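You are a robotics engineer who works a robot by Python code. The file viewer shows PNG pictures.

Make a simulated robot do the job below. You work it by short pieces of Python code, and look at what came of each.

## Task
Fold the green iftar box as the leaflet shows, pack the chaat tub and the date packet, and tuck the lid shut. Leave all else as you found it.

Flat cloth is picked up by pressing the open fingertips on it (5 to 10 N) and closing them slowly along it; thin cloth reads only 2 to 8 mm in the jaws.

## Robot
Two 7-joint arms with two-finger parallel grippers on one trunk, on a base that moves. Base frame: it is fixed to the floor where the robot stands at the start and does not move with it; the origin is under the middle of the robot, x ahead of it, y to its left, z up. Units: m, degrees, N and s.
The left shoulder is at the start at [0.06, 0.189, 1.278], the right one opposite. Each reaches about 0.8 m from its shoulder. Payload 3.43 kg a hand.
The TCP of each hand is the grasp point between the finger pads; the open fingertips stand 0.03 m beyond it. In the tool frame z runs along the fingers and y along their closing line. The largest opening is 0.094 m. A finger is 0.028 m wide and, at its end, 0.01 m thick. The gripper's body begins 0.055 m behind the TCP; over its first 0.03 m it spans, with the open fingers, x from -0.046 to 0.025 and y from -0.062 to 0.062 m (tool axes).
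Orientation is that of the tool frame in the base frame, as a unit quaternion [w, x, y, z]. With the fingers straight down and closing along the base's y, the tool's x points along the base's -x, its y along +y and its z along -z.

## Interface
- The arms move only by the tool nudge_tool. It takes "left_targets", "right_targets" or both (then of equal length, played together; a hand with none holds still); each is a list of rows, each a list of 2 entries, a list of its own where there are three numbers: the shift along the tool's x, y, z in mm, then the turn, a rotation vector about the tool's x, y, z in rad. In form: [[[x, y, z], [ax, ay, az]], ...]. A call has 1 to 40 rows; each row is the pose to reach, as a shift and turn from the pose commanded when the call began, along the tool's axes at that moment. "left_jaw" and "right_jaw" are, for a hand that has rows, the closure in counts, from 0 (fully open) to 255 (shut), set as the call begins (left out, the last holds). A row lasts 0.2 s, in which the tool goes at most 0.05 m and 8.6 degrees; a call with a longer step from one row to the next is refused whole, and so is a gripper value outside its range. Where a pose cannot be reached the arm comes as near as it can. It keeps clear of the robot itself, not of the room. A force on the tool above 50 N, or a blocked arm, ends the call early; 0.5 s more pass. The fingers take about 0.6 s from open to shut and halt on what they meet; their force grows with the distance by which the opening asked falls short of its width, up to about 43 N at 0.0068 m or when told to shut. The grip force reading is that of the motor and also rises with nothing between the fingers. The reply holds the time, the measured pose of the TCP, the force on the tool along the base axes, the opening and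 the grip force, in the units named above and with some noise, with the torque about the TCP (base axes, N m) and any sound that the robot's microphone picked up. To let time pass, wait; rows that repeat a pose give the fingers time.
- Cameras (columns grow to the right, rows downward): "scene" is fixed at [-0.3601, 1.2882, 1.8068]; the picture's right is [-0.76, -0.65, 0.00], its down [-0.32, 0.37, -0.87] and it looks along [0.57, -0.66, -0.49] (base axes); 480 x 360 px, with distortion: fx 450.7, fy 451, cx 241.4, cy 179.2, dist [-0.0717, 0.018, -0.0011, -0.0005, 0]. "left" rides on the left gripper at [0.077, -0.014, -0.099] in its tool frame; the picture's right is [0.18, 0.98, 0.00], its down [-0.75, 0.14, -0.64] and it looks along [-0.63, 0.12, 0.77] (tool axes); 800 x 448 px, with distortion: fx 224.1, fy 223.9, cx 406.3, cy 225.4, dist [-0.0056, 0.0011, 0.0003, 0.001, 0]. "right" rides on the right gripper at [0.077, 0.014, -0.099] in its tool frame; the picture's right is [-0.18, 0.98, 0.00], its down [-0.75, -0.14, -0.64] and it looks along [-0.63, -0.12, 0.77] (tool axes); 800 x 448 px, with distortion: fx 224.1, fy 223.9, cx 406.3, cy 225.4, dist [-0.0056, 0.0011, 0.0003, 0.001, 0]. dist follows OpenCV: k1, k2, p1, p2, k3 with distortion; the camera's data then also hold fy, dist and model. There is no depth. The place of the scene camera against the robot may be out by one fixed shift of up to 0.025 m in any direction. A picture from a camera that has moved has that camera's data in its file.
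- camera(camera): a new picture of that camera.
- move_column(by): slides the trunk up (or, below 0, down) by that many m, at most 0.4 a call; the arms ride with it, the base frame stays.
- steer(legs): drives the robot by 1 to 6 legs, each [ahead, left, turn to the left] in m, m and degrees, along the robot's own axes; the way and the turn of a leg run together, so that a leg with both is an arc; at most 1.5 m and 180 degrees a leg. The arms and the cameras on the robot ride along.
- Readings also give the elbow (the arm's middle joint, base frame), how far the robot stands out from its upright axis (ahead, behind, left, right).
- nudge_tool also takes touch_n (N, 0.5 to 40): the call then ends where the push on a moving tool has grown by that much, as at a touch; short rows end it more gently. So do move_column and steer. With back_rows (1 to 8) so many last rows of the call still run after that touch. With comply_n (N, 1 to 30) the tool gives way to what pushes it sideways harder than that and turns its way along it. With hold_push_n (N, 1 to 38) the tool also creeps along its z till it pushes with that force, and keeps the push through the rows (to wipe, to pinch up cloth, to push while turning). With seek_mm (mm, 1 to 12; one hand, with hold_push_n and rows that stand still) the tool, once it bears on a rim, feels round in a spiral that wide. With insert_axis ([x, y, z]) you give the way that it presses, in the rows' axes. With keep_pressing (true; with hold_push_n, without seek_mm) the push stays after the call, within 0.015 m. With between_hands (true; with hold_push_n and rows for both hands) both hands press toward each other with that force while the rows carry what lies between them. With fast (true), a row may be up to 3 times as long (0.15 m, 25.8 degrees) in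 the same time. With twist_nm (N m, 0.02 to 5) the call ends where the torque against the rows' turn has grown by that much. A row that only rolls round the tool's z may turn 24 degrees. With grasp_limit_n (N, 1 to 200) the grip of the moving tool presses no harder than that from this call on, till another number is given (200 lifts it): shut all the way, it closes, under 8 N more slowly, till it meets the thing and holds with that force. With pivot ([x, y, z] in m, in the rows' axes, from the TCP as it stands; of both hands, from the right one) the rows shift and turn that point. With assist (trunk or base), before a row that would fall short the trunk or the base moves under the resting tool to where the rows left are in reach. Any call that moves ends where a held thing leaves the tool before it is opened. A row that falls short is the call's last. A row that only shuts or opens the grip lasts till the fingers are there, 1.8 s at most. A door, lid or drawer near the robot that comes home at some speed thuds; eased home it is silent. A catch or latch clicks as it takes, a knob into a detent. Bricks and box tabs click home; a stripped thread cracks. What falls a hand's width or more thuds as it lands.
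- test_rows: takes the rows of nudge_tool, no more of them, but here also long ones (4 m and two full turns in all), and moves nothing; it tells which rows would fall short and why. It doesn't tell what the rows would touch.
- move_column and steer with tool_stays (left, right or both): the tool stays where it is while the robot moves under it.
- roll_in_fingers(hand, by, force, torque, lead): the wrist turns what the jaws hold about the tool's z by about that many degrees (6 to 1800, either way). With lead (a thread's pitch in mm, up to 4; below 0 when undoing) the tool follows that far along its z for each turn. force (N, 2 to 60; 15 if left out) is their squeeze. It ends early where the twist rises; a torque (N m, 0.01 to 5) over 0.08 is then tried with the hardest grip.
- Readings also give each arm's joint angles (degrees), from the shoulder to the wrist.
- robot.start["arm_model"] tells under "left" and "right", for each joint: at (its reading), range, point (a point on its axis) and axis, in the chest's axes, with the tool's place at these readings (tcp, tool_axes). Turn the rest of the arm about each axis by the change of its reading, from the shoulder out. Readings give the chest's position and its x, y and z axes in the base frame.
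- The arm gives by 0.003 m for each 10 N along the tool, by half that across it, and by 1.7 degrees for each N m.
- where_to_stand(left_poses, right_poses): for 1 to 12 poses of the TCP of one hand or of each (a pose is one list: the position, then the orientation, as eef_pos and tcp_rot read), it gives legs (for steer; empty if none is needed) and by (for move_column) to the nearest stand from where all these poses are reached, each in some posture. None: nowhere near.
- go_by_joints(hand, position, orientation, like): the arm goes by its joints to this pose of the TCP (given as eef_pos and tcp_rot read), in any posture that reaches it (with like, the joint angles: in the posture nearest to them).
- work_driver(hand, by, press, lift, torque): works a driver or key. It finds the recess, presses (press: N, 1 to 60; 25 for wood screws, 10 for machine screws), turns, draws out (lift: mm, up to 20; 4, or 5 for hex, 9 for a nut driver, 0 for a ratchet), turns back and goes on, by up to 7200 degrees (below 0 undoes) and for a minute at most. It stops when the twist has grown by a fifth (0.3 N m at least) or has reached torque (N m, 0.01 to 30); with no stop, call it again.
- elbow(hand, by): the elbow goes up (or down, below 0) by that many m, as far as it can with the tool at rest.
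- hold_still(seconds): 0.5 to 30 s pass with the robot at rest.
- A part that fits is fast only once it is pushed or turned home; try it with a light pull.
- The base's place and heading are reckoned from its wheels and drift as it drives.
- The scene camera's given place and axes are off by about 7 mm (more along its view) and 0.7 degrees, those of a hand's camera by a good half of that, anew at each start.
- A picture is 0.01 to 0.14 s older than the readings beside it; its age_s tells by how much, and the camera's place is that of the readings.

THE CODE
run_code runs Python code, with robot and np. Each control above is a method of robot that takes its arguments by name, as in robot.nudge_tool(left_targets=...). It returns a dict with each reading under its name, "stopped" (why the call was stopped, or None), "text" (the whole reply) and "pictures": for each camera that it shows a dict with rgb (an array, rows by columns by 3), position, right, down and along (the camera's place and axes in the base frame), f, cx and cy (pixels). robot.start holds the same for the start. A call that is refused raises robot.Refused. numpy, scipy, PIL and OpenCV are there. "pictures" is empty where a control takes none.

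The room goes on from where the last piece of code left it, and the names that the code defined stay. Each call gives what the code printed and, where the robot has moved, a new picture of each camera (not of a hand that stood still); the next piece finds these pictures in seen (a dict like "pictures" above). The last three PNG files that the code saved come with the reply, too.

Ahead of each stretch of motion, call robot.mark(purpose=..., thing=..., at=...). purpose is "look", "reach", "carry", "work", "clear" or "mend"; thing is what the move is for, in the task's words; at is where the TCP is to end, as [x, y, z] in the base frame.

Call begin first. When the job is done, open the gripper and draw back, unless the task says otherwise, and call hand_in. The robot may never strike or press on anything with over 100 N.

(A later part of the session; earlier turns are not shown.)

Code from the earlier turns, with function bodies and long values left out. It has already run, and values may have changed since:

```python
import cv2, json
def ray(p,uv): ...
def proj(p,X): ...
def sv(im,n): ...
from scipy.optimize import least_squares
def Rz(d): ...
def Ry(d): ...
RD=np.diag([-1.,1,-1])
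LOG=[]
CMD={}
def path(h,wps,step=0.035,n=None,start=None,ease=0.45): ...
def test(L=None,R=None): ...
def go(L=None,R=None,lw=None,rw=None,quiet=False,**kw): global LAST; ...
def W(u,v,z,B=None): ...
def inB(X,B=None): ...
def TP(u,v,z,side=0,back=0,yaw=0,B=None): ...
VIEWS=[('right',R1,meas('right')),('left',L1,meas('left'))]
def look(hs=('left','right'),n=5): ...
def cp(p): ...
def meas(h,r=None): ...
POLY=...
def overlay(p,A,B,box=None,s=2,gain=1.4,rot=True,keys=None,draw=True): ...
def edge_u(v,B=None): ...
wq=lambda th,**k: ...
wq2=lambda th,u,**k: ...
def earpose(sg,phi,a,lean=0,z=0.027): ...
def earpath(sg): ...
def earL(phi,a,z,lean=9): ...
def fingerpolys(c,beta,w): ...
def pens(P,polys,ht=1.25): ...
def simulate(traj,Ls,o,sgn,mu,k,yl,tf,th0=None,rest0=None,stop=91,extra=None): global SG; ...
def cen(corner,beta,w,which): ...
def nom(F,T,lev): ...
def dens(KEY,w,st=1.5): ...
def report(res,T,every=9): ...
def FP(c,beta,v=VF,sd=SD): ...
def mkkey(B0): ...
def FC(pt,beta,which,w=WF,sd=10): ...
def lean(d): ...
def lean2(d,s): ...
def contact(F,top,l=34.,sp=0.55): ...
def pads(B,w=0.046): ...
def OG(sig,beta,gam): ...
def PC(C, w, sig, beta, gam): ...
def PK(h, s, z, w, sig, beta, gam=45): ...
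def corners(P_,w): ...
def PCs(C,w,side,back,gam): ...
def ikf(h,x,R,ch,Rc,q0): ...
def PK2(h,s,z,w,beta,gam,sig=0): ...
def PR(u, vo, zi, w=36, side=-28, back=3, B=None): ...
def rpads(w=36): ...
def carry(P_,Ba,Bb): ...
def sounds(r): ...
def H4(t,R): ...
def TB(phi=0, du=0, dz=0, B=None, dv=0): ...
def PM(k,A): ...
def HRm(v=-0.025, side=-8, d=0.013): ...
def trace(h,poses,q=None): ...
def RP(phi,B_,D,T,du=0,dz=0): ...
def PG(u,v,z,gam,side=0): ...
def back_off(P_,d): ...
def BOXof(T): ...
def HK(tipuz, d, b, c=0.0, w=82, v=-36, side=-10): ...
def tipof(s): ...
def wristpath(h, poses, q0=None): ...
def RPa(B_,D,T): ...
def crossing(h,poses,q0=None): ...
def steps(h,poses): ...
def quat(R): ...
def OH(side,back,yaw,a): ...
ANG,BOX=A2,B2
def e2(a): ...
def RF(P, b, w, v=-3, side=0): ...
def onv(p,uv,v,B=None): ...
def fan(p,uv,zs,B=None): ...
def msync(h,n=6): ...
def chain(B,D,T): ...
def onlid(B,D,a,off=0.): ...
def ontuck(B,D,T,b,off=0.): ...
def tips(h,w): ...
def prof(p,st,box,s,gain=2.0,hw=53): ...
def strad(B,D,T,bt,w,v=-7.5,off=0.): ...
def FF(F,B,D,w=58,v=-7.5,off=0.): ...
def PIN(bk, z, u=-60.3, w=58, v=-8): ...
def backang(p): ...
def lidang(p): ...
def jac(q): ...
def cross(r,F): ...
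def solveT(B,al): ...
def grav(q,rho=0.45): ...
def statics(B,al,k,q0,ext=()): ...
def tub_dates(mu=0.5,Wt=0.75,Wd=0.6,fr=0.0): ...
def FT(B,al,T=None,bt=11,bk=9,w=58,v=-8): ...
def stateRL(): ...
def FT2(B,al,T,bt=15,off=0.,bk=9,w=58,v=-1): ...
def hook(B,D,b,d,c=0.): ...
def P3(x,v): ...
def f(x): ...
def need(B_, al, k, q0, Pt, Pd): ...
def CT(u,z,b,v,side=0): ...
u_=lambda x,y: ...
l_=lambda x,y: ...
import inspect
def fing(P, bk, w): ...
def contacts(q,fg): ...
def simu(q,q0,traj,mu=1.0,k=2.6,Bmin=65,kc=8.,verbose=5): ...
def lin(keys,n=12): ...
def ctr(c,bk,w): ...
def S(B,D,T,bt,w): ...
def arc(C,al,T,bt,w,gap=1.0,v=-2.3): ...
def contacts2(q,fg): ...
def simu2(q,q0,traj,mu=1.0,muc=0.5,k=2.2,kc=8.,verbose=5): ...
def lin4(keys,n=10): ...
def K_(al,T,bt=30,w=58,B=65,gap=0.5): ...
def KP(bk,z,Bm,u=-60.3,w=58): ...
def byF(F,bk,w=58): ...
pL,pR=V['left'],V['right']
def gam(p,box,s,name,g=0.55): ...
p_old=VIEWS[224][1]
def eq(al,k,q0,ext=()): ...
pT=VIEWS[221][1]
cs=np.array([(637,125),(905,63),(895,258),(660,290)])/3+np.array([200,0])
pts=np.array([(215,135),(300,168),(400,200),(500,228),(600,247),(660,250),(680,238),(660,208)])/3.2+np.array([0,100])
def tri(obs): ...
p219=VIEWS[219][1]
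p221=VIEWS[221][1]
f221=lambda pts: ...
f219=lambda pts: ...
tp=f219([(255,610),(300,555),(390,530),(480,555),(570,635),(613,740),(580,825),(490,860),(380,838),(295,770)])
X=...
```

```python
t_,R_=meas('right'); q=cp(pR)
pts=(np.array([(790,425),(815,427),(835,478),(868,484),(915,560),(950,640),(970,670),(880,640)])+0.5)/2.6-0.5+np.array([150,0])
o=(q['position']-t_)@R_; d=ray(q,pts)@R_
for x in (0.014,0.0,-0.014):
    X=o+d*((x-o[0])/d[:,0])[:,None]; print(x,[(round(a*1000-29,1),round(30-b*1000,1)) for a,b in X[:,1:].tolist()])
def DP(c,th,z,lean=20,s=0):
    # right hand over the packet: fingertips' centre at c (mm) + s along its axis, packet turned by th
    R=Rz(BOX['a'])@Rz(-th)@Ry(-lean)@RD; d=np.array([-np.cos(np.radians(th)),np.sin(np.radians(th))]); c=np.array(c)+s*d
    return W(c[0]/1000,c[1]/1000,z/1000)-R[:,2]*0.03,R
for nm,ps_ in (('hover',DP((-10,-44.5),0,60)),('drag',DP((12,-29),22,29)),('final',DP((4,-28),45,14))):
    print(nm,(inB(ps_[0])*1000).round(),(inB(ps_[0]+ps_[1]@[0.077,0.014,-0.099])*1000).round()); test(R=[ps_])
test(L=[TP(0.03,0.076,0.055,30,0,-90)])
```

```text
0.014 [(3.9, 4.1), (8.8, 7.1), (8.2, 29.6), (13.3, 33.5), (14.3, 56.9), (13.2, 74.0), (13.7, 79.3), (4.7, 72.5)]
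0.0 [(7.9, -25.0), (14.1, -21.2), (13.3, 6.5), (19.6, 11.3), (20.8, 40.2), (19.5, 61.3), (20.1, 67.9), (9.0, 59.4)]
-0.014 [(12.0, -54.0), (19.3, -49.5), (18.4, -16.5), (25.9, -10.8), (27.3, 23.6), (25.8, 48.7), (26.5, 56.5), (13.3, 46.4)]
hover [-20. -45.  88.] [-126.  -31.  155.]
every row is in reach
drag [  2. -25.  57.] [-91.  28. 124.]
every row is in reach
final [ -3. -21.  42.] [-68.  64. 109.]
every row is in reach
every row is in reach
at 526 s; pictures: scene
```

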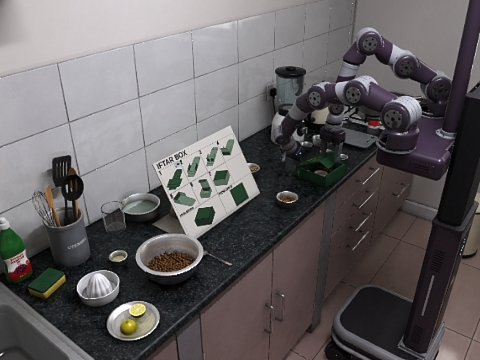

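```python
from scipy.spatial import cKDTree
def boxpts(lo,hi,s=5):
    g=[np.linspace(a,b,max(2,int((b-a)/s)+1)) for a,b in zip(lo,hi)]; G=np.array(np.meshgrid(*g)).reshape(3,-1).T
    m=((G==np.array(lo))|(G==np.array(hi))).any(1); return G[m]
def handpts(h,pose,w):
    P_=[boxpts((-46,-62,-85),(25,62,-55)),boxpts((-46,-45,-190),(40,45,-85),8),boxpts((55,(14 if h=='right' else -14)-45,-125),(100,(14 if h=='right' else -14)+45,-85),6)]
    for sg in (1,-1):
        P_.append(boxpts((-14,w/2,0),(14,w/2+10,30),2.5)*[1,sg,1]); P_.append(boxpts((-14,w/2,-55),(14,w/2+15,0),2.5)*[1,sg,1])
    P_=np.vstack(P_)/1000; return inB(P_@pose[1].T+pose[0])*1000
def lidpts(B,D,T):
    HD,C,Tp=chain(B,D,T); out=[]
    for a,b,hw in (((66.5,0),HD,76.7),(HD,C,72.5),(C,Tp,66)):
        for x in np.linspace(a,b,25): out+= [(x[0],v_,x[1]) for v_ in np.linspace(-hw,hw,30)]
    return np.array(out)
WALLS=np.vstack([boxpts((-66,-77,0),(-58,77,55),2.5),boxpts((-63,-77.5,0),(64.3,-75.5,55),2.5),boxpts((-63,74.5,0),(64.3,76.5,55),2.5)])
def tubpts(c): return np.array([(c[0]+r_*np.cos(a),c[1]+r_*np.sin(a),z) for a in np.linspace(0,6.28,70) for r_,z in ((30.4,38),(20,38),(29.5,32),(29,24),(28,15))])
def mind(A,B_): return round(float(cKDTree(A).query(B_)[0].min()),1)
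LID0=lidpts(45,60,63)
def RP(u,v,z,yaw,lean):
    R=Rz(BOX['a'])@Ry(-lean)@Rz(yaw)@RD; return W(u/1000,v/1000,z/1000)-R[:,2]*0.03,R
msync('right'); msync('left')
wr=[RP(-35,-7,112,86,2),RP(-45,-18,148,60,9),RP(-42,-36,135,25,16),RP(-28,-44,85,4,20),DP((-17,-44.5),0,45)]
wl=[TP(0.113,0.055,0.042,38,0,-90),TP(0.100,0.100,0.066,36,0,-90),TP(0.062,0.090,0.072,35,0,-90),TP(0.047,0.0765,0.063,35,0,-90)]
n=17
Rr=path('right',wr,n=n); Ll=path('left',wl,n=11); Ll+=[Ll[-1]]*(n-11)
print(steps('right',Rr),steps('left',Ll))
for i,(l_,r_) in enumerate(zip(Ll,Rr)):
    A,B_=handpts('left',l_,0),handpts('right',r_,20)
    print(i,(inB(l_[0]+0.03*l_[1][:,2])*1000).round(),(inB(r_[0]+0.03*r_[1][:,2])*1000).round(),'LR',mind(A,B_),'L-lid',mind(A,LID0),'R-lid',mind(B_,LID0),'R-wall',mind(B_,WALLS),'L-wall',mind(A,WALLS))
A=handpts('left',TP(0.047,0.0765,0.055,35,0,-90),0)
for nm,ps_,w_,tc in (('drag',DP((12,-29),22,29,s=10),20,(-19,36)),('grasp',DP((12,-29),22,15,s=-3),60,(-19,36)),('final',DP((4,-28),45,15,s=-3),58,(-24,44))):
    B_=handpts('right',ps_,w_); print(nm,'LR',mind(A,B_),'lid',mind(B_,LID0),'wall',mind(B_,WALLS),'tub',mind(B_,tubpts(tc)))
test(L=Ll,R=Rr)
```

```text
(np.float64(0.023), np.float64(6.9)) (np.float64(0.019), np.float64(0.9))
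0 [114.  12.  27.] [-35.  -7. 111.] LR 58.0 L-lid 0.4 R-lid 30.8 R-wall 55.1 L-wall 25.6
1 [114.  25.  31.] [-37.  -8. 119.] LR 70.6 L-lid 0.4 R-lid 40.9 R-wall 63.3 L-wall 35.0
2 [114.  41.  36.] [-40. -10. 129.] LR 88.1 L-lid 0.2 R-lid 43.0 R-wall 72.1 L-wall 34.6
3 [113.  57.  43.] [-42. -13. 138.] LR 104.9 L-lid 0.6 R-lid 45.7 R-wall 80.5 L-wall 34.6
4 [110.  74.  50.] [-44. -15. 145.] LR 120.9 L-lid 0.9 R-lid 49.4 R-wall 86.9 L-wall 36.2
5 [106.  91.  59.] [-45. -18. 148.] LR 136.9 L-lid 7.2 R-lid 51.0 R-wall 89.3 L-wall 33.9
6 [95. 99. 68.] [-45. -21. 148.] LR 136.5 L-lid 15.7 R-lid 50.8 R-wall 88.3 L-wall 31.7
7 [78. 95. 71.] [-44. -24. 146.] LR 121.2 L-lid 13.1 R-lid 51.0 R-wall 86.4 L-wall 24.2
8 [63. 91. 72.] [-44. -28. 144.] LR 103.4 L-lid 21.0 R-lid 51.7 R-wall 83.5 L-wall 22.0
9 [53. 83. 68.] [-43. -32. 140.] LR 90.5 L-lid 22.9 R-lid 52.9 R-wall 79.9 L-wall 14.9
10 [47. 76. 63.] [-42. -35. 136.] LR 83.3 L-lid 15.2 R-lid 54.5 R-wall 75.7 L-wall 6.6
11 [47. 76. 63.] [-41. -38. 130.] LR 81.7 L-lid 15.2 R-lid 56.5 R-wall 69.6 L-wall 6.6
12 [47. 76. 63.] [-38. -40. 119.] LR 77.8 L-lid 15.2 R-lid 57.6 R-wall 58.0 L-wall 6.6
13 [47. 76. 63.] [-33. -43. 103.] LR 72.7 L-lid 15.2 R-lid 52.8 R-wall 43.8 L-wall 6.6
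14 [47. 76. 63.] [-29. -44.  87.] LR 69.7 L-lid 15.2 R-lid 43.8 R-wall 29.8 L-wall 6.6
15 [47. 76. 63.] [-22. -44.  64.] LR 68.7 L-lid 15.2 R-lid 36.5 R-wall 11.7 L-wall 6.6
16 [47. 76. 63.] [-17. -45.  45.] LR 70.1 L-lid 15.2 R-lid 38.2 R-wall 11.0 L-wall 6.6
drag LR 41.1 lid 10.0 wall 26.8 tub 7.5
grasp LR 47.8 lid 4.2 wall 2.6 tub 2.8
final LR 14.2 lid 1.7 wall 8.5 tub 18.9
every row is in reach
at 526 s; pictures: scene
```

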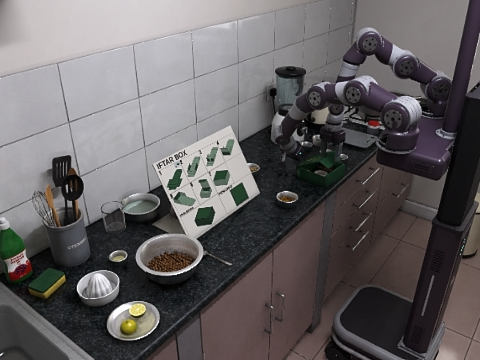

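```python
wl=[TP(0.122,0.055,0.042,38,0,-90),TP(0.104,0.102,0.066,36,0,-90),TP(0.062,0.090,0.072,35,0,-90),TP(0.047,0.0765,0.062,35,0,-90)]
Rr=path('right',wr,n=17,ease=0.7); Ll=path('left',wl,n=9,ease=0.3); 
Rr=[(CMD['right'][0]+np.array([0,0,0.001]),CMD['right'][1])]+Rr; Ll+=[Ll[-1]]*(len(Rr)-len(Ll))
print(steps('right',Rr),steps('left',Ll))
robot.mark(purpose='mend',thing='date packet (repack it snugly so the lid holds)',at=Rr[-1][0].round(4).tolist())
r=go(L=Ll,R=Rr,rw=0.020)
V=look(n=4); pL,pR=V['left'],V['right']
print(tips('right',0.02),tips('left',0))
sv(prof(pL,(45,60,63),(0,0,800,448),1.6,1.6),'a.png'); sv(prof(pR,(45,60,63),(150,0,650,330),2.6,1.6),'b.png')
```

```text
(np.float64(0.021), np.float64(7.6)) (np.float64(0.023), np.float64(0.9))
t 529.6 stopped: None
left [0.523, -0.1543, 0.9461] F [-0.6, 0.0, 0.3] T [0.02, 0.02, -0.01] w 0.0 g 33.8 q [3.1, 54.0, 35.4, 69.1, 56.6, 42.7, -147.7]
right [0.4443, -0.2873, 0.937] F [-0.2, 0.0, 1.1] T [0.05, -0.02, 0.0] w 0.0202 g 0.0 q [-31.8, 35.1, 52.0, 89.6, -137.3, 17.4, 173.7]
  err mm [-4.7 -1.2 -2.9] deg [-0.   0.   0.2]
  err mm [-0.8  1.4  0.9] deg [0.1 0.1 0. ]
  >> left joints allow a turn about the tool's z of: [30.0, -320.0]
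  >> right joints allow a turn about the tool's z of: [70.0, -360.0]
[array([-17.9, -53.1,  45.8]), array([-18. , -33.1,  45.9])] [array([42.4, 75. , 59.1]), array([42.4, 75. , 59.1])]
at 530 s; pictures: scene, right, left, a.png, b.png
```

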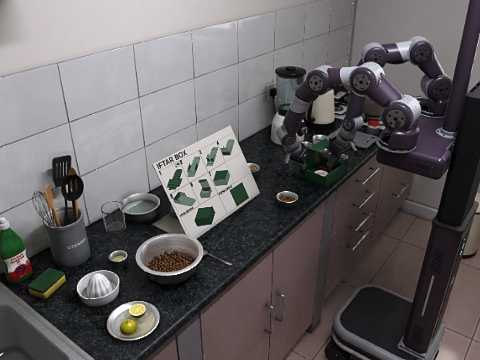

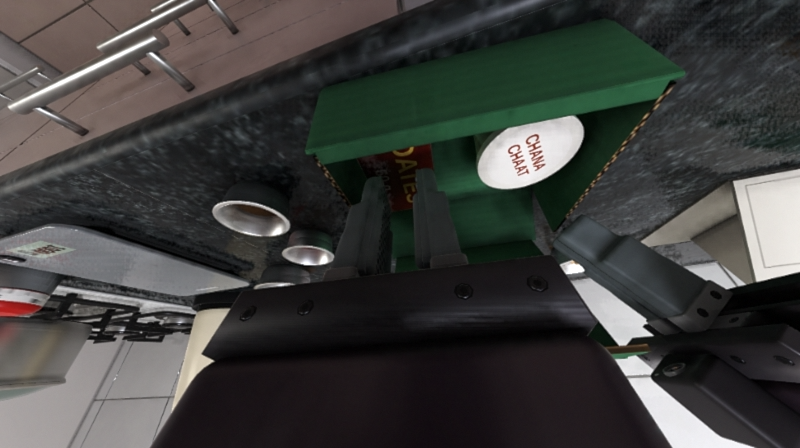

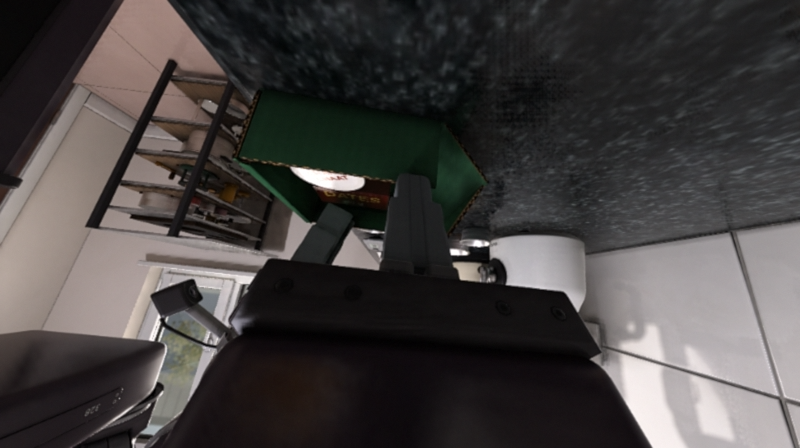

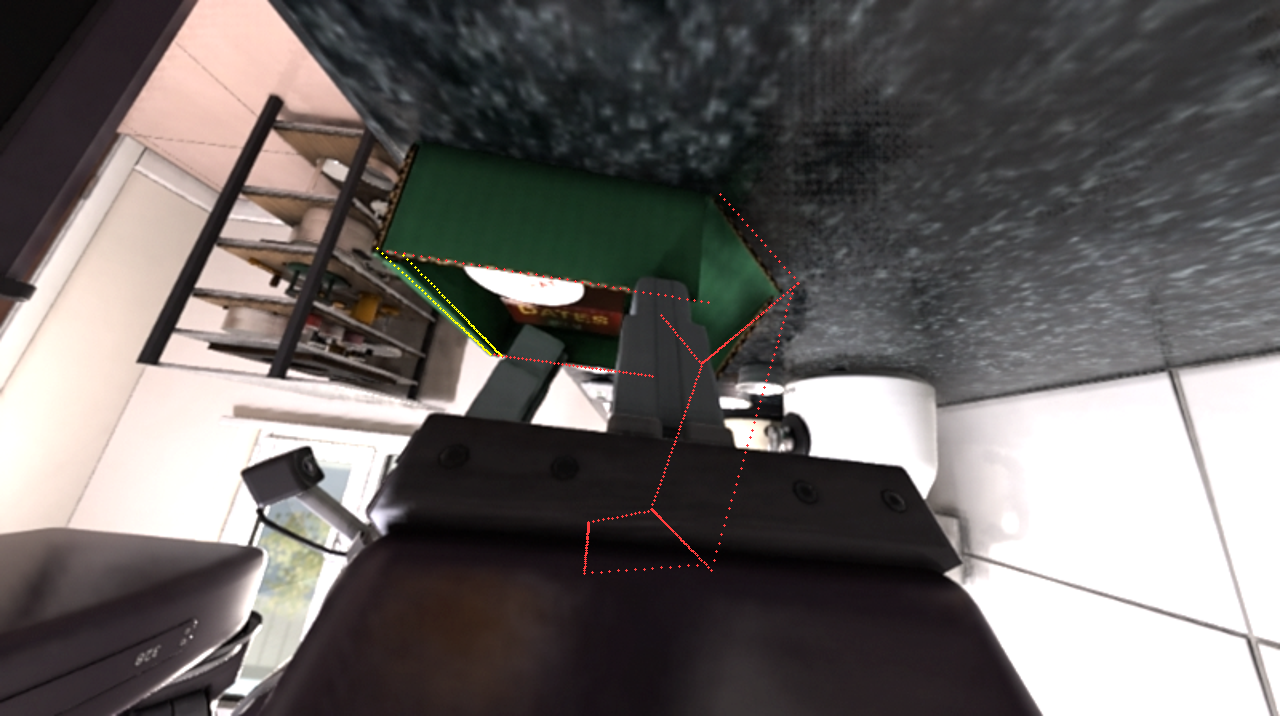

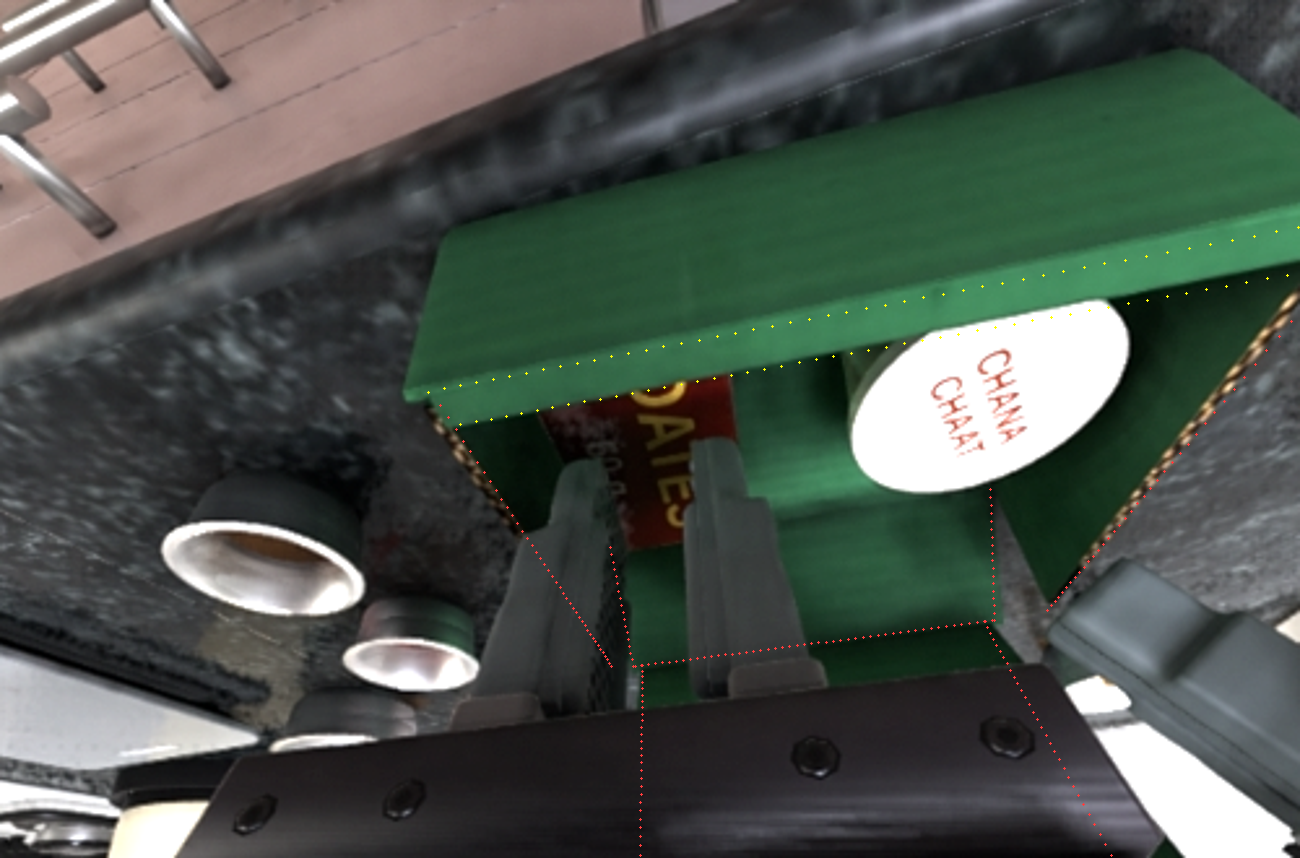

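```python
def tubfit(p,z=37.5,R0=None,seed=(-20,38),dbg=None):
    im=p['rgb'].astype(float); g=im.min(2); q=cp(p)
    c=proj(q,np.array([W(seed[0]/1000,seed[1]/1000,z/1000)]))[0]
    lvl=np.median(g[int(c[1])-12:int(c[1])+12,int(c[0])-12:int(c[0])+12]); m=(g>0.5*lvl).astype(np.uint8)
    m=cv2.morphologyEx(m,cv2.MORPH_CLOSE,np.ones((3,3),np.uint8)); n,lab=cv2.connectedComponents(m); ids=lab[int(c[1])-8:int(c[1])+8,int(c[0])-8:int(c[0])+8]; m=(lab==np.bincount(ids[ids>0]).argmax()).astype(np.uint8)
    ms=cv2.resize(cv2.GaussianBlur(g*cv2.dilate(m,np.ones((5,5),np.uint8)),(0,0),0.5),None,fx=4,fy=4,interpolation=cv2.INTER_LINEAR)>0.5*lvl
    cn=max(cv2.findContours(ms.astype(np.uint8),cv2.RETR_EXTERNAL,cv2.CHAIN_APPROX_NONE)[0],key=len)[::4,0]; uv=(cn+0.5)/4-0.5
    X=np.array(fan(p,uv,[z])[0])[:,:2]
    if R0 is None: f=least_squares(lambda c:np.linalg.norm(X-c[:2],axis=1)-c[2],[*seed,30.4],loss='cauchy',f_scale=0.25)
    else: f=least_squares(lambda c:np.linalg.norm(X-c[:2],axis=1)-R0,[*seed],loss='cauchy',f_scale=0.25)
    return f.x.round(1),round(float((abs(f.fun)<0.6).mean()),2)
def topview(p,z,s=5,g=0.6,rng=(-80,80,-90,90)):
    q=cp(p); us=np.arange(rng[1],rng[0],-1/s); vs=np.arange(rng[3],rng[2],-1/s); UU,VV=np.meshgrid(us,vs,indexing='ij')
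    P_=np.c_[UU.ravel(),VV.ravel(),np.full(UU.size,z)]/1000@Rz(BOX['a']).T+np.r_[BOX['c'],BOX['z']]
    uv=proj(q,P_).astype(np.float32); im=cv2.remap((255*(p['rgb']/255.)**g).astype(np.uint8),uv[:,0].reshape(UU.shape),uv[:,1].reshape(UU.shape),cv2.INTER_CUBIC)
    return im,(lambda u,v:((rng[3]-v)*s,(rng[1]-u)*s))
def dcorners(c,th,L=85,Wd=50):
    d=np.array([-np.cos(np.radians(th)),np.sin(np.radians(th))]); n=np.array([d[1],-d[0]]); c=np.array(c,float)
    return np.array([c-L/2*d+Wd/2*n,c-L/2*d-Wd/2*n,c+L/2*d-Wd/2*n,c+L/2*d+Wd/2*n])
def drawd(p,c,th,name,z=24,s=5):
    im,f=topview(p,z,s); cs=dcorners(c,th)
    for a,b in zip(cs,np.roll(cs,-1,0)):
        for x in np.linspace(a,b,25): cv2.circle(im,tuple(int(round(k)) for k in f(*x)),1,(0,255,255),-1)
    sv(im,name)
for z in (36,38,40): print(z,tubfit(pR,z),tubfit(p221,z))
drawd(pR,(-8,-44.5),0,'a.png'); drawd(pL,(-8,-44.5),0,'b.png')
```

```text
36 (array([-17.5,  37.7,  30.9]), 0.77) (array([-22.1,  37.3,  30. ]), 1.0)
38 (array([-19.6,  36.4,  30.3]), 0.77) (array([-22.4,  36.5,  29.8]), 1.0)
40 (array([-21.8,  35.2,  29.7]), 0.77) (array([-22.7,  35.7,  29.6]), 1.0)
at 530 s; pictures: a.png, b.png
```

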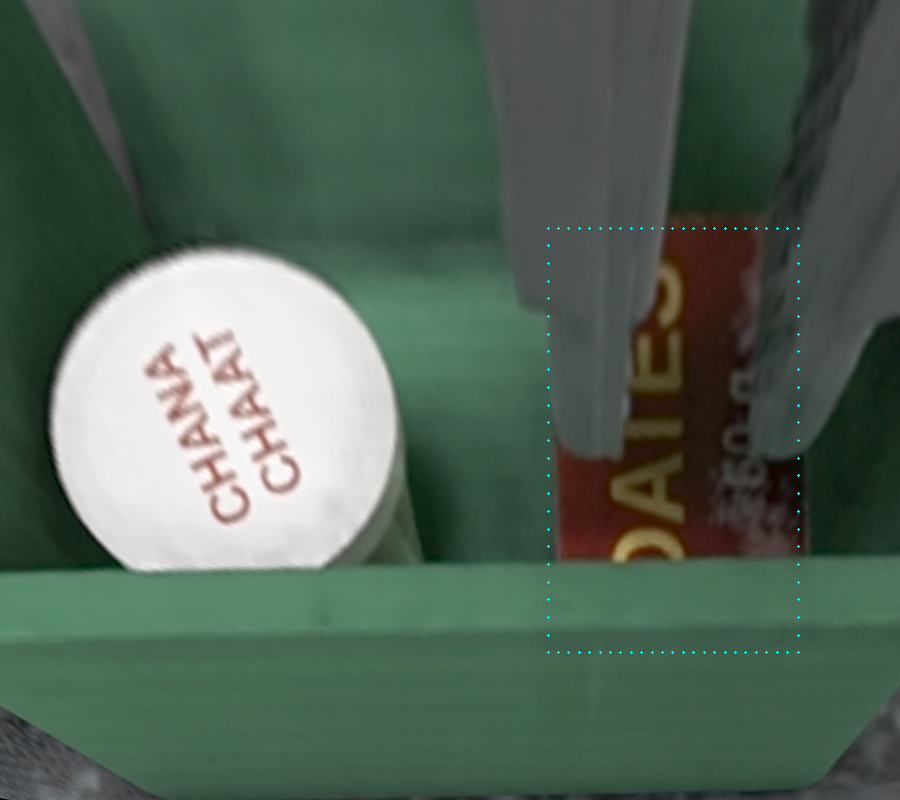

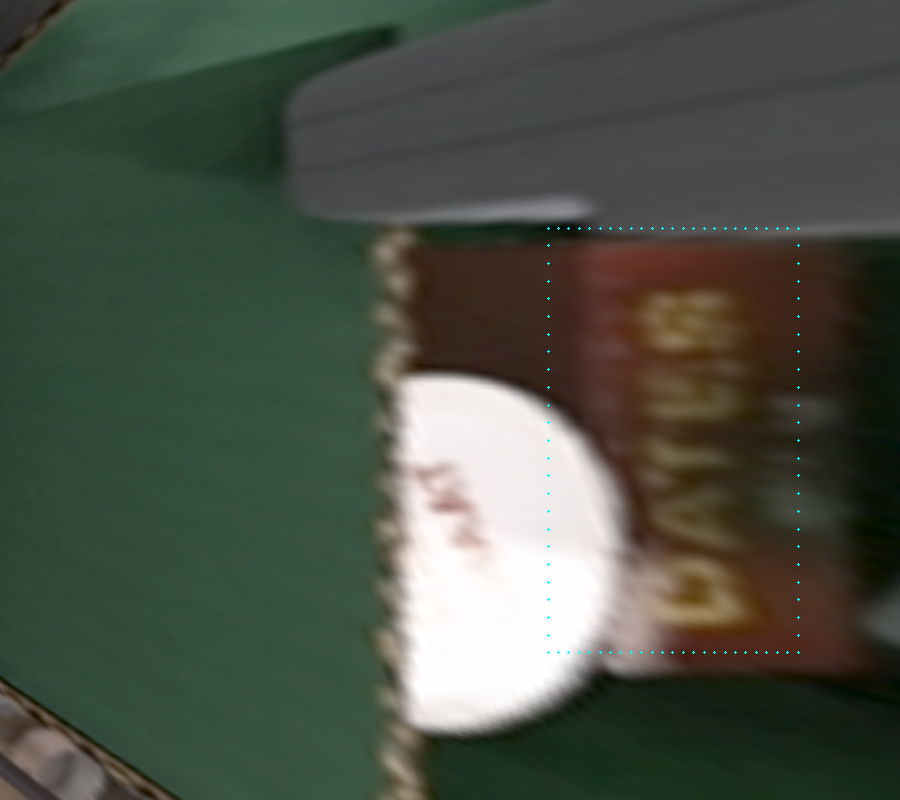

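```python
msync('left'); msync('right')
pl=TP(0.044,0.076,0.051,35,0,-90); pr_=DP((-17,-44.5),0,36)
robot.mark(purpose='mend',thing='iftar box (steady it) and date packet',at=pl[0].round(4).tolist())
Ll=path('left',[pl],n=6,ease=0); Rr=path('right',[pr_],n=3); Rr+=[Rr[-1]]*3
r=go(L=Ll,R=Rr,touch_n=4.5)
print(tips('left',0),tips('right',0.02))
msync('right'); pr_=DP((-17,-44.5),0,26)
robot.mark(purpose='mend',thing='date packet',at=pr_[0].round(4).tolist())
r=go(R=path('right',[pr_],n=6,ease=0),touch_n=4)
print(r['left_force'],tips('left',0),tips('right',0.02))
```

```text
t 531.1 stopped: None
left [0.5268, -0.1558, 0.9434] F [-0.4, -0.6, 0.3] T [0.02, -0.01, 0.04] w 0.0 g 33.5 q [3.0, 55.3, 34.1, 68.9, 56.4, 42.8, -147.4]
right [0.4454, -0.2887, 0.9269] F [-0.5, -0.9, 0.5] T [0.02, -0.03, -0.03] w 0.0202 g 0.1 q [-31.4, 33.6, 57.5, 84.2, -134.6, 16.4, 170.4]
  err mm [ 2.6 -0.5  3. ] deg [-0.   0.   0.2]
  err mm [1.  0.1 0.1] deg [0.1 0.1 0.1]
  >> left joints allow a turn about the tool's z of: [30.0, -320.0]
  >> right joints allow a turn about the tool's z of: [70.0, -360.0]
[array([46.7, 75.6, 54. ]), array([46.7, 75.6, 54. ])] [array([-16.1, -54.3,  36.1]), array([-16.1, -34.3,  36.1])]
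t 532.8 stopped: stopped in row 6 (right hand): the force on the tool changed by as much as was asked; the commanded pose now lies on the row's line, as far along as the tool got
right [0.4465, -0.2907, 0.922] F [0.4, 0.1, 0.2] T [-0.03, -0.02, -0.03] w 0.0202 g 0.0 q [-31.5, 34.4, 58.0, 83.3, -134.5, 17.1, 170.4]
  err mm [ 1.3 -1.3  4.4] deg [-0.2 -0.1  0.1]
  >> right joints allow a turn about the tool's z of: [60.0, -360.0]
  >> stopped in row 6 (right hand): the force on the tool changed by as much as was asked; the commanded pose now lies on the row's line, as far along as the tool got
[0.5, 0.2, -0.4] [array([47.3, 75.2, 53.7]), array([47.3, 75.2, 53.7])] [array([-15.6, -55.8,  30.5]), array([-15.6, -35.8,  30.4])]
at 533 s; pictures: scene, right, left
```

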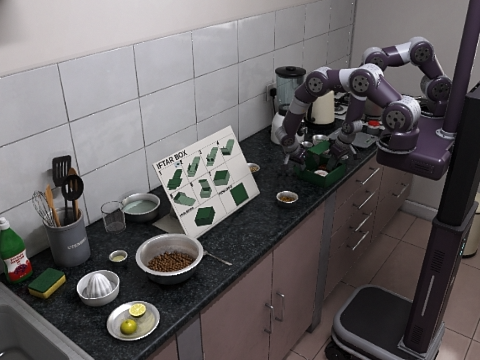

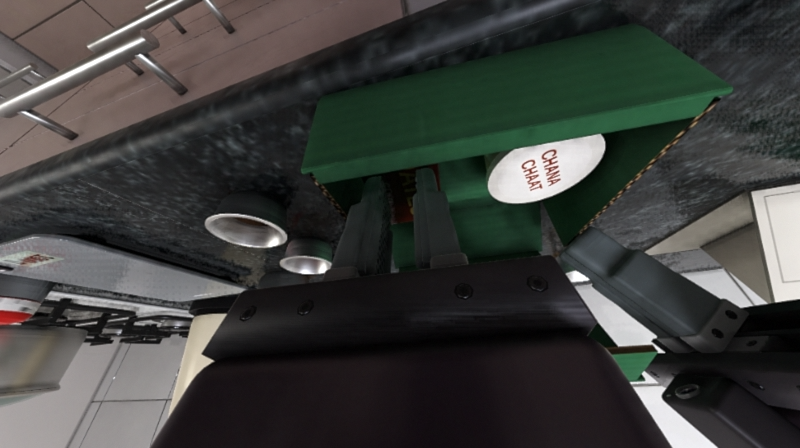

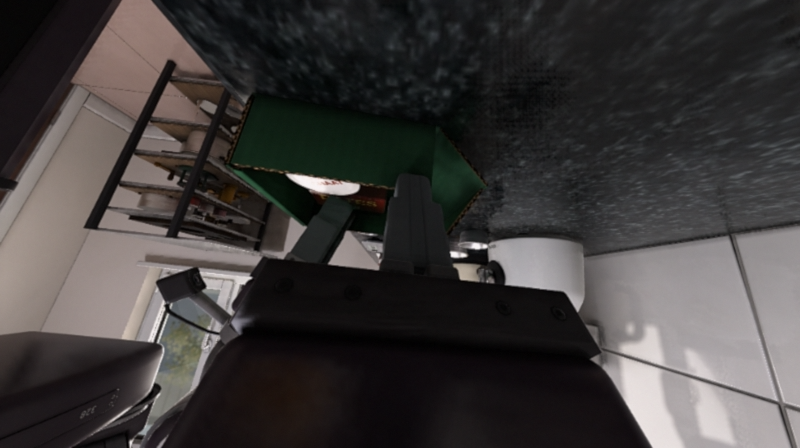

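```python
V=look(n=4); pL,pR=V['left'],V['right']
im=prof(pR,(45,60,63),(500,160,700,320),6,1.8); q=cp(pR); t_,R_=meas('left')
for x in (-0.014,0,0.014):
    for y in (-0.01,0,0.01):
        uv=(proj(q,np.array([t_+R_@[x,y,0.03]]))[0]+0.5-[500,160])*6-0.5; cv2.circle(im,(int(uv[0]),int(uv[1])),4,(0,255,255),-1)
sv(im,'a.png')
```

```text
at 533 s; pictures: a.png
```

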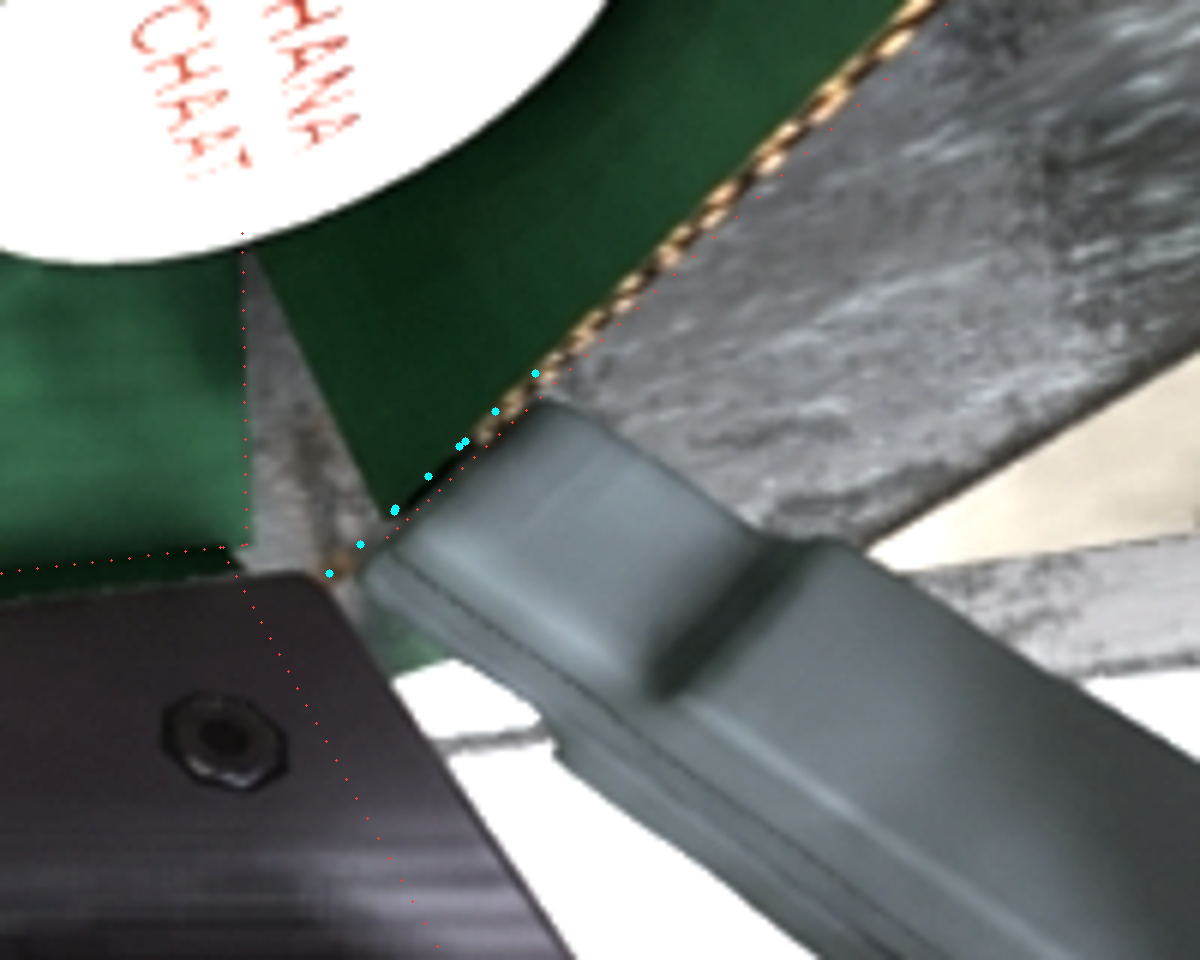

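```python
msync('left'); msync('right')
P0=CMD['left']; pl=(P0[0]+np.array([0,0,-0.003]),P0[1])
robot.mark(purpose='mend',thing='iftar box (steady it)',at=pl[0].round(4).tolist())
r=go(L=path('left',[pl],n=2)+[pl,pl],touch_n=10); print(r.get('left_mean force'),tips('left',0))
if r['left_force'][2]>2:
    z0=tips('right',0.02)[0][2]
    wp=[DP((-2,-38),6,z0,s=7.5),DP((11.5,-29),22,z0,s=7.5)]
    robot.mark(purpose='mend',thing='date packet (slide it off the wall)',at=wp[-1][0].round(4).tolist())
    rows=[CMD['right']]*2+path('right',wp,n=9)
    r=go(R=rows,hold_push_n=6); print(r['left_force'],tips('left',0),tips('right',0.02))
V=look(n=4); pL,pR=V['left'],V['right']
drawd(pR,(11.5,-29),22,'a.png',z=26); drawd(pL,(11.5,-29),22,'b.png',z=26); print(tubfit(pR,38.5))
```

```text
t 533.8 stopped: None
left [0.5254, -0.1547, 0.9423] F [-0.8, -0.3, 4.7] T [-0.08, 0.04, -0.01] w 0.0 g 33.3 q [3.1, 55.6, 34.0, 68.5, 56.4, 43.0, -147.4]
  err mm [ 0.2 -0.5  3.2] deg [-0.2 -0.1 -0. ]
  >> left joints allow a turn about the tool's z of: [30.0, -320.0]
[-0.73, 0.12, 4.77] [array([47.6, 74.6, 53.9]), array([47.6, 74.6, 53.9])]
t 536.4 stopped: None
right [0.4668, -0.2682, 0.9217] F [-2.6, 0.3, 5.9] T [0.0, 0.03, 0.03] w 0.02 g 0.1 q [-35.2, 50.3, 32.8, 89.3, -96.1, 17.6, 157.3]
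  err mm [ 0.5 -0.6 -0.2] deg [-0.   0.2 -0.2]
  >> right joints allow a turn about the tool's z of: [70.0, -340.0]
[0.8, 1.3, 3.7] [array([47.6, 75.2, 53.7]), array([47.6, 75.2, 53.7])] [array([  1.2, -36.1,  30.3]), array([  8.8, -17.5,  30.2])]
(array([-19.3,  35. ,  29.7]), 1.0)
at 536 s; pictures: scene, right, a.png, b.png
```

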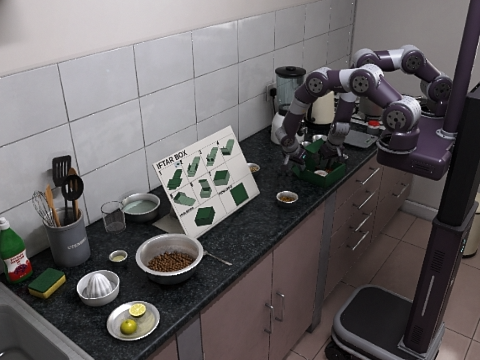

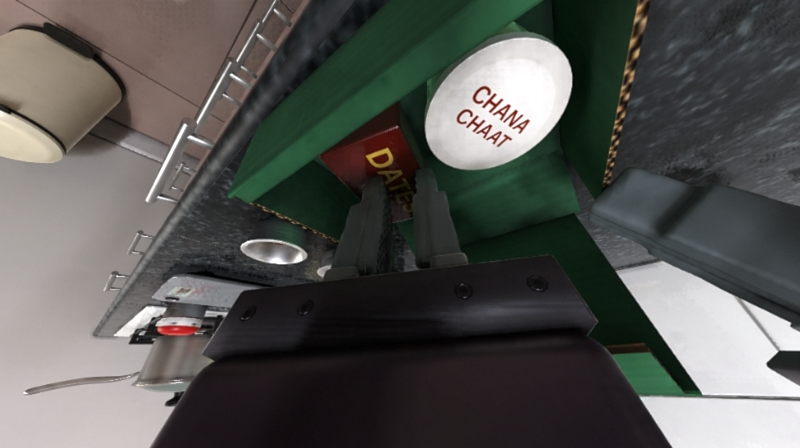

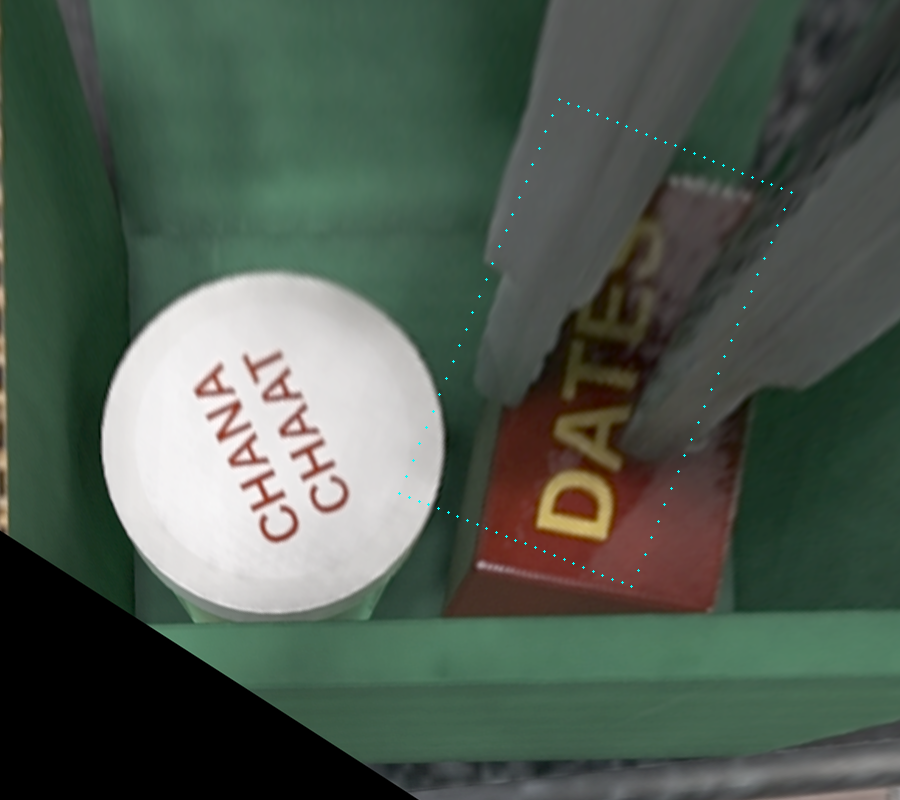

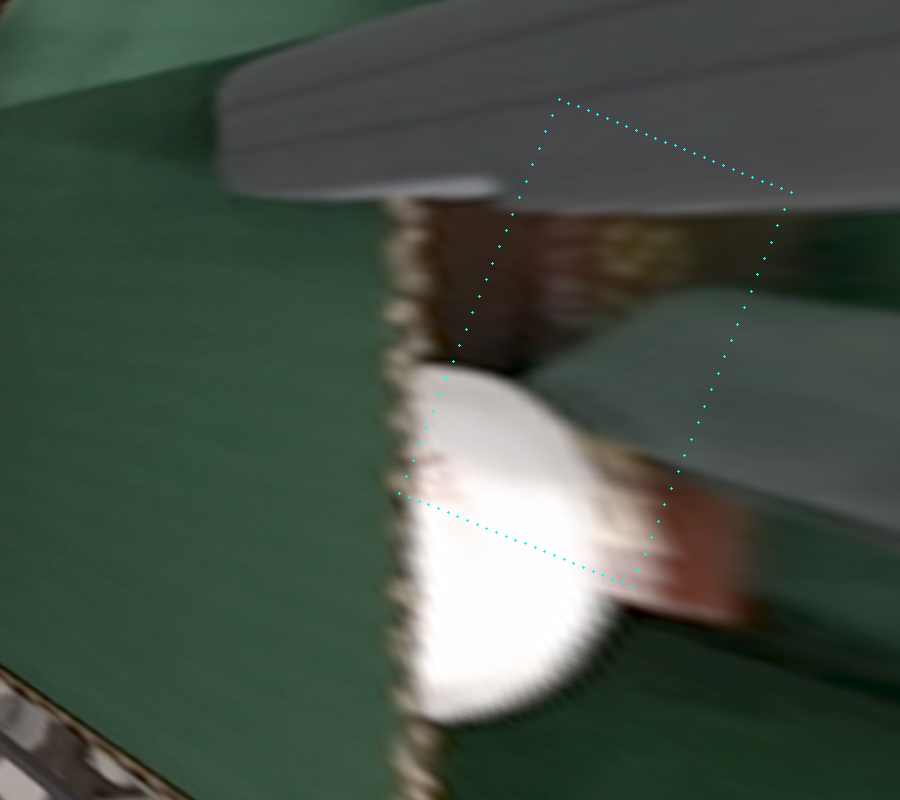

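```python
msync('right'); z0=30.3
wp=[DP((15.5,-15.5),27,z0)]
robot.mark(purpose='mend',thing='date packet (slide it off the wall)',at=wp[-1][0].round(4).tolist())
rows=[CMD['right']]*2+path('right',wp,n=6)
r=go(R=rows,hold_push_n=12); print(r['left_force'],tips('left',0),tips('right',0.02))
V=look(n=4); pL,pR=V['left'],V['right']
drawd(pR,(11.5,-29),22,'a.png',z=26); sv(prof(pR,(45,60,63),(150,0,700,330),2.4,1.6),'b.png'); print(tubfit(pR,38.5))
```

```text
t 538.5 stopped: None
right [0.4794, -0.2583, 0.9223] F [-3.6, -2.7, 7.2] T [-0.1, 0.13, 0.0] w 0.0208 g 1.3 q [-35.9, 56.1, 23.8, 90.0, -83.1, 18.8, 149.3]
  err mm [ 0.1 -0.2 -0.5] deg [-0.2 -0.1 -0. ]
  >> right joints allow a turn about the tool's z of: [70.0, -330.0]
[0.1, 2.1, 3.9] [array([47.8, 76.8, 52.9]), array([47.8, 76.8, 52.9])] [array([ 11.1, -24.7,  29.9]), array([20.2, -6.9, 29.8])]
(array([-20.5,  35.8,  29.6]), 1.0)
at 538 s; pictures: scene, right, a.png, b.png
```

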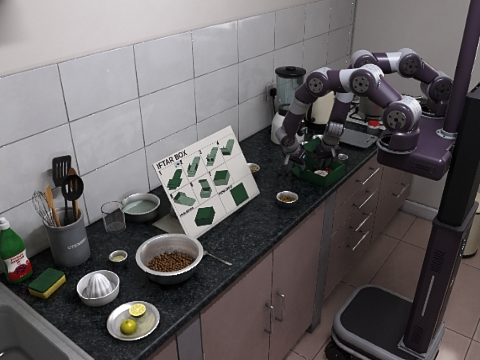

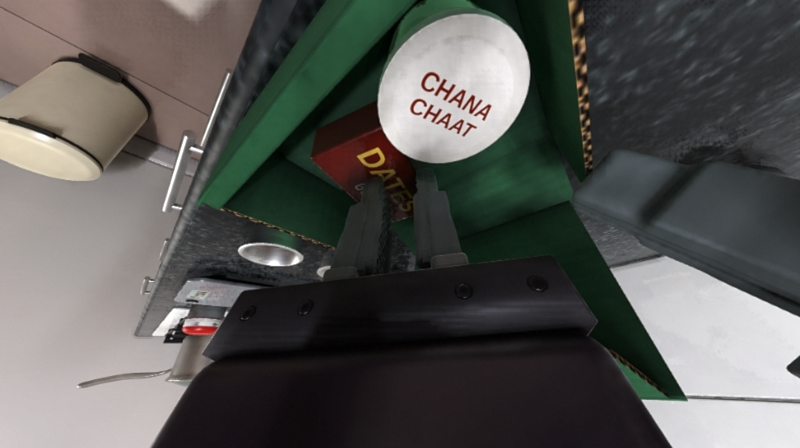

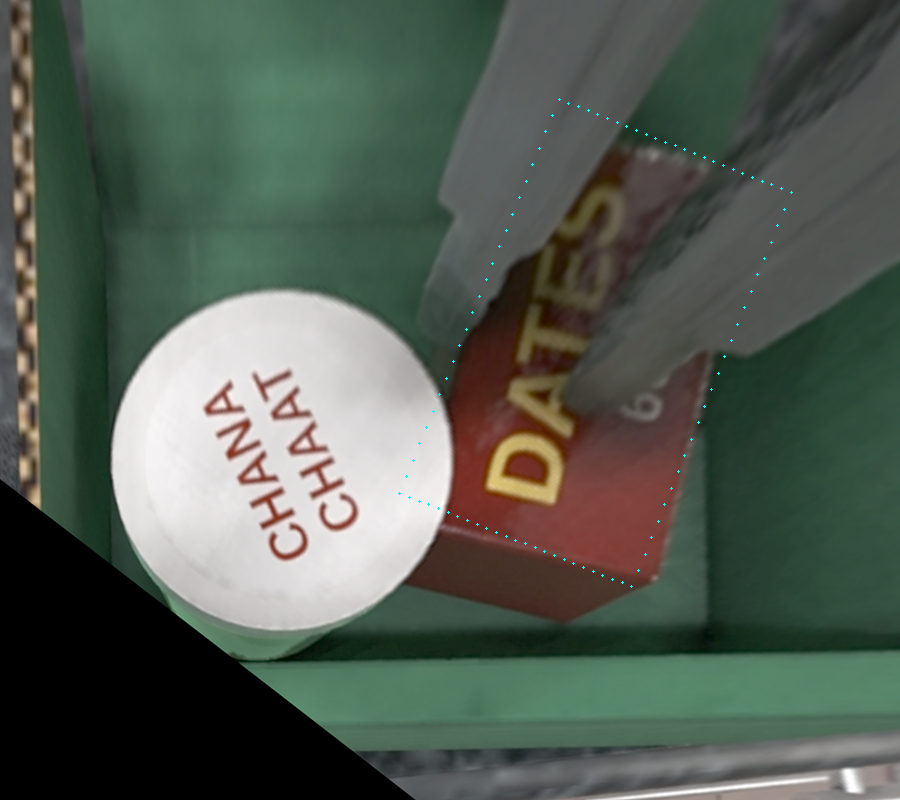

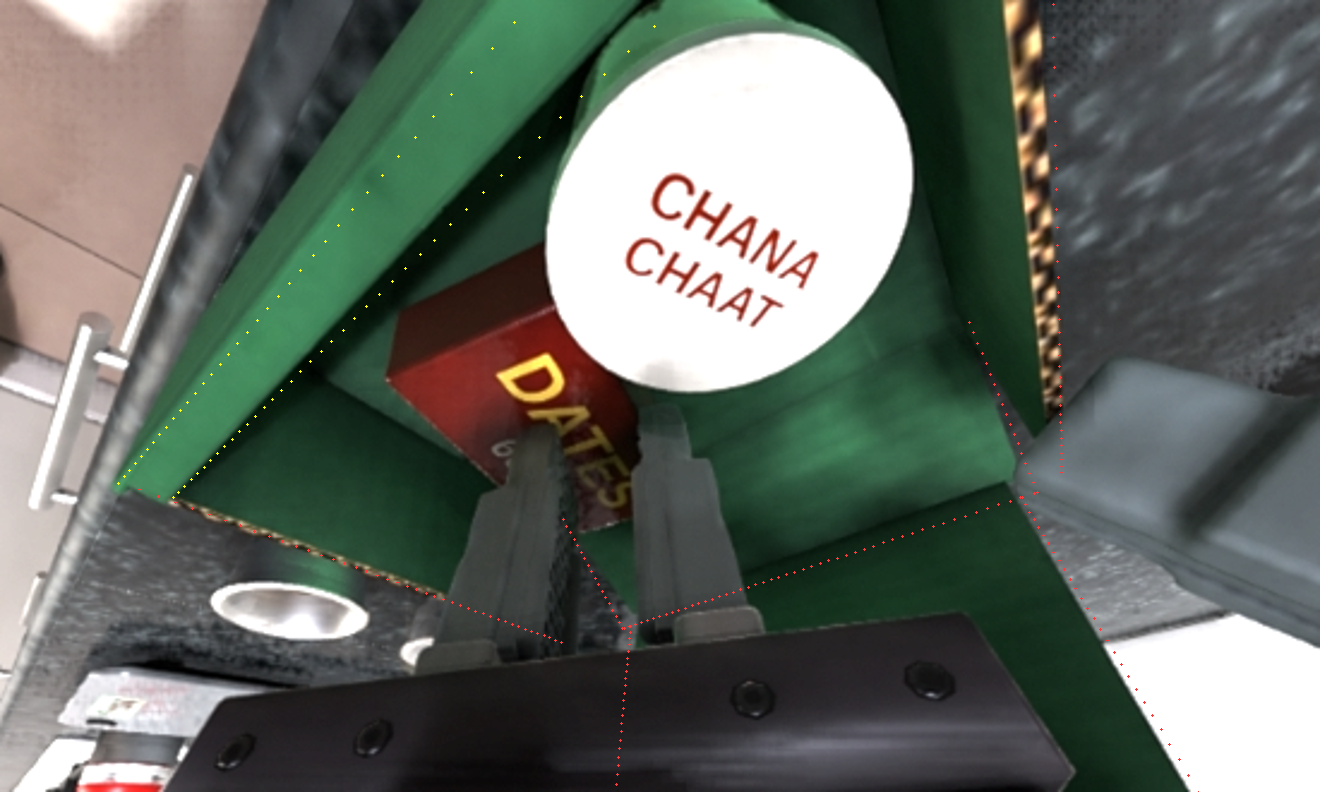

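```python
def edgefit(p,a,b,z,pol=None,n=25,half=3.5,chan=None):
    # strongest brightness step across the line a-b (mm, box frame) at height z
    q=cp(p); im=cv2.GaussianBlur(p['rgb'].astype(np.float32),(0,0),0.6); g=im[...,1] if chan is None else chan(im)
    a=np.array(a,float); b=np.array(b,float); t=(b-a)/np.linalg.norm(b-a); nn=np.array([-t[1],t[0]]); os_=np.arange(-half,half+0.01,0.1); out=[]
    for x in np.linspace(a,b,n):
        P_=np.c_[x+os_[:,None]*nn,np.full(len(os_),z)]/1000@Rz(BOX['a']).T+np.r_[BOX['c'],BOX['z']]; uv=proj(q,P_).astype(np.float32)
        if uv.min()<1 or uv[:,0].max()>798 or uv[:,1].max()>446: continue
        v_=cv2.remap(g,uv[None,:,0],uv[None,:,1],cv2.INTER_CUBIC)[0]; dv=np.convolve(np.gradient(v_),np.ones(5)/5,'same'); dv=abs(dv) if pol is None else dv*pol
        i=np.argmax(dv[3:-3])+3; out.append(x+os_[i]*nn)
    return np.array(out)
def linefit(X,ax):
    c=least_squares(lambda c:np.polyval(c,X[:,1-ax])-X[:,ax],[0,np.median(X[:,ax])],loss='cauchy',f_scale=0.3).x; return round(c[1],2),round(np.degrees(np.arctan(c[0])),2)
brown=lambda im:im[...,0]
for nm,p in (('now',pR),('prev',VIEWS[-3][1]),('hover',VIEWS[-7][1]),('221',p221)):
    X=edgefit(p,(-58,-70),(-58,5 if nm!='221' else 70),55,pol=1); print(nm,p['hand'],'front inner',linefit(X,0),len(X))
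im,f=topview(pR,55,6,rng=(-80,80,-90,90))
for u_ in (-57.8,-66.3):
    for v_ in range(-80,80,4): cv2.circle(im,tuple(int(k) for k in f(u_,v_)),1,(255,255,0),-1)
for v_ in (-76.5,76.5):
    for u_ in range(-62,65,4): cv2.circle(im,tuple(int(k) for k in f(u_,v_)),1,(255,0,0),-1)
sv(im,'a.png')
A=handpts('left',meas('left'),0)
for nm,ps_,w_,tc in (('grasp',DP((11.4,-27.4),14.5,17,s=-6),57,(-20.5,35.8)),('final',DP((4,-28),45,17,s=-6),56,(-24,44))):
    B_=handpts('right',ps_,w_); print(nm,'LR',mind(A,B_),'lid',mind(B_,LID0),'wall',mind(B_,WALLS),'tub',mind(B_,tubpts(tc)))
```

```text
now right front inner (np.float64(-59.39), np.float64(-1.08)) 25
prev right front inner (np.float64(-58.06), np.float64(-1.02)) 25
hover right front inner (np.float64(-58.95), np.float64(-1.12)) 25
221 right front inner (np.float64(-58.3), np.float64(-0.32)) 25
grasp LR 51.9 lid 5.2 wall 3.8 tub 2.5
final LR 11.7 lid 1.5 wall 7.1 tub 22.4
at 538 s; pictures: a.png
```

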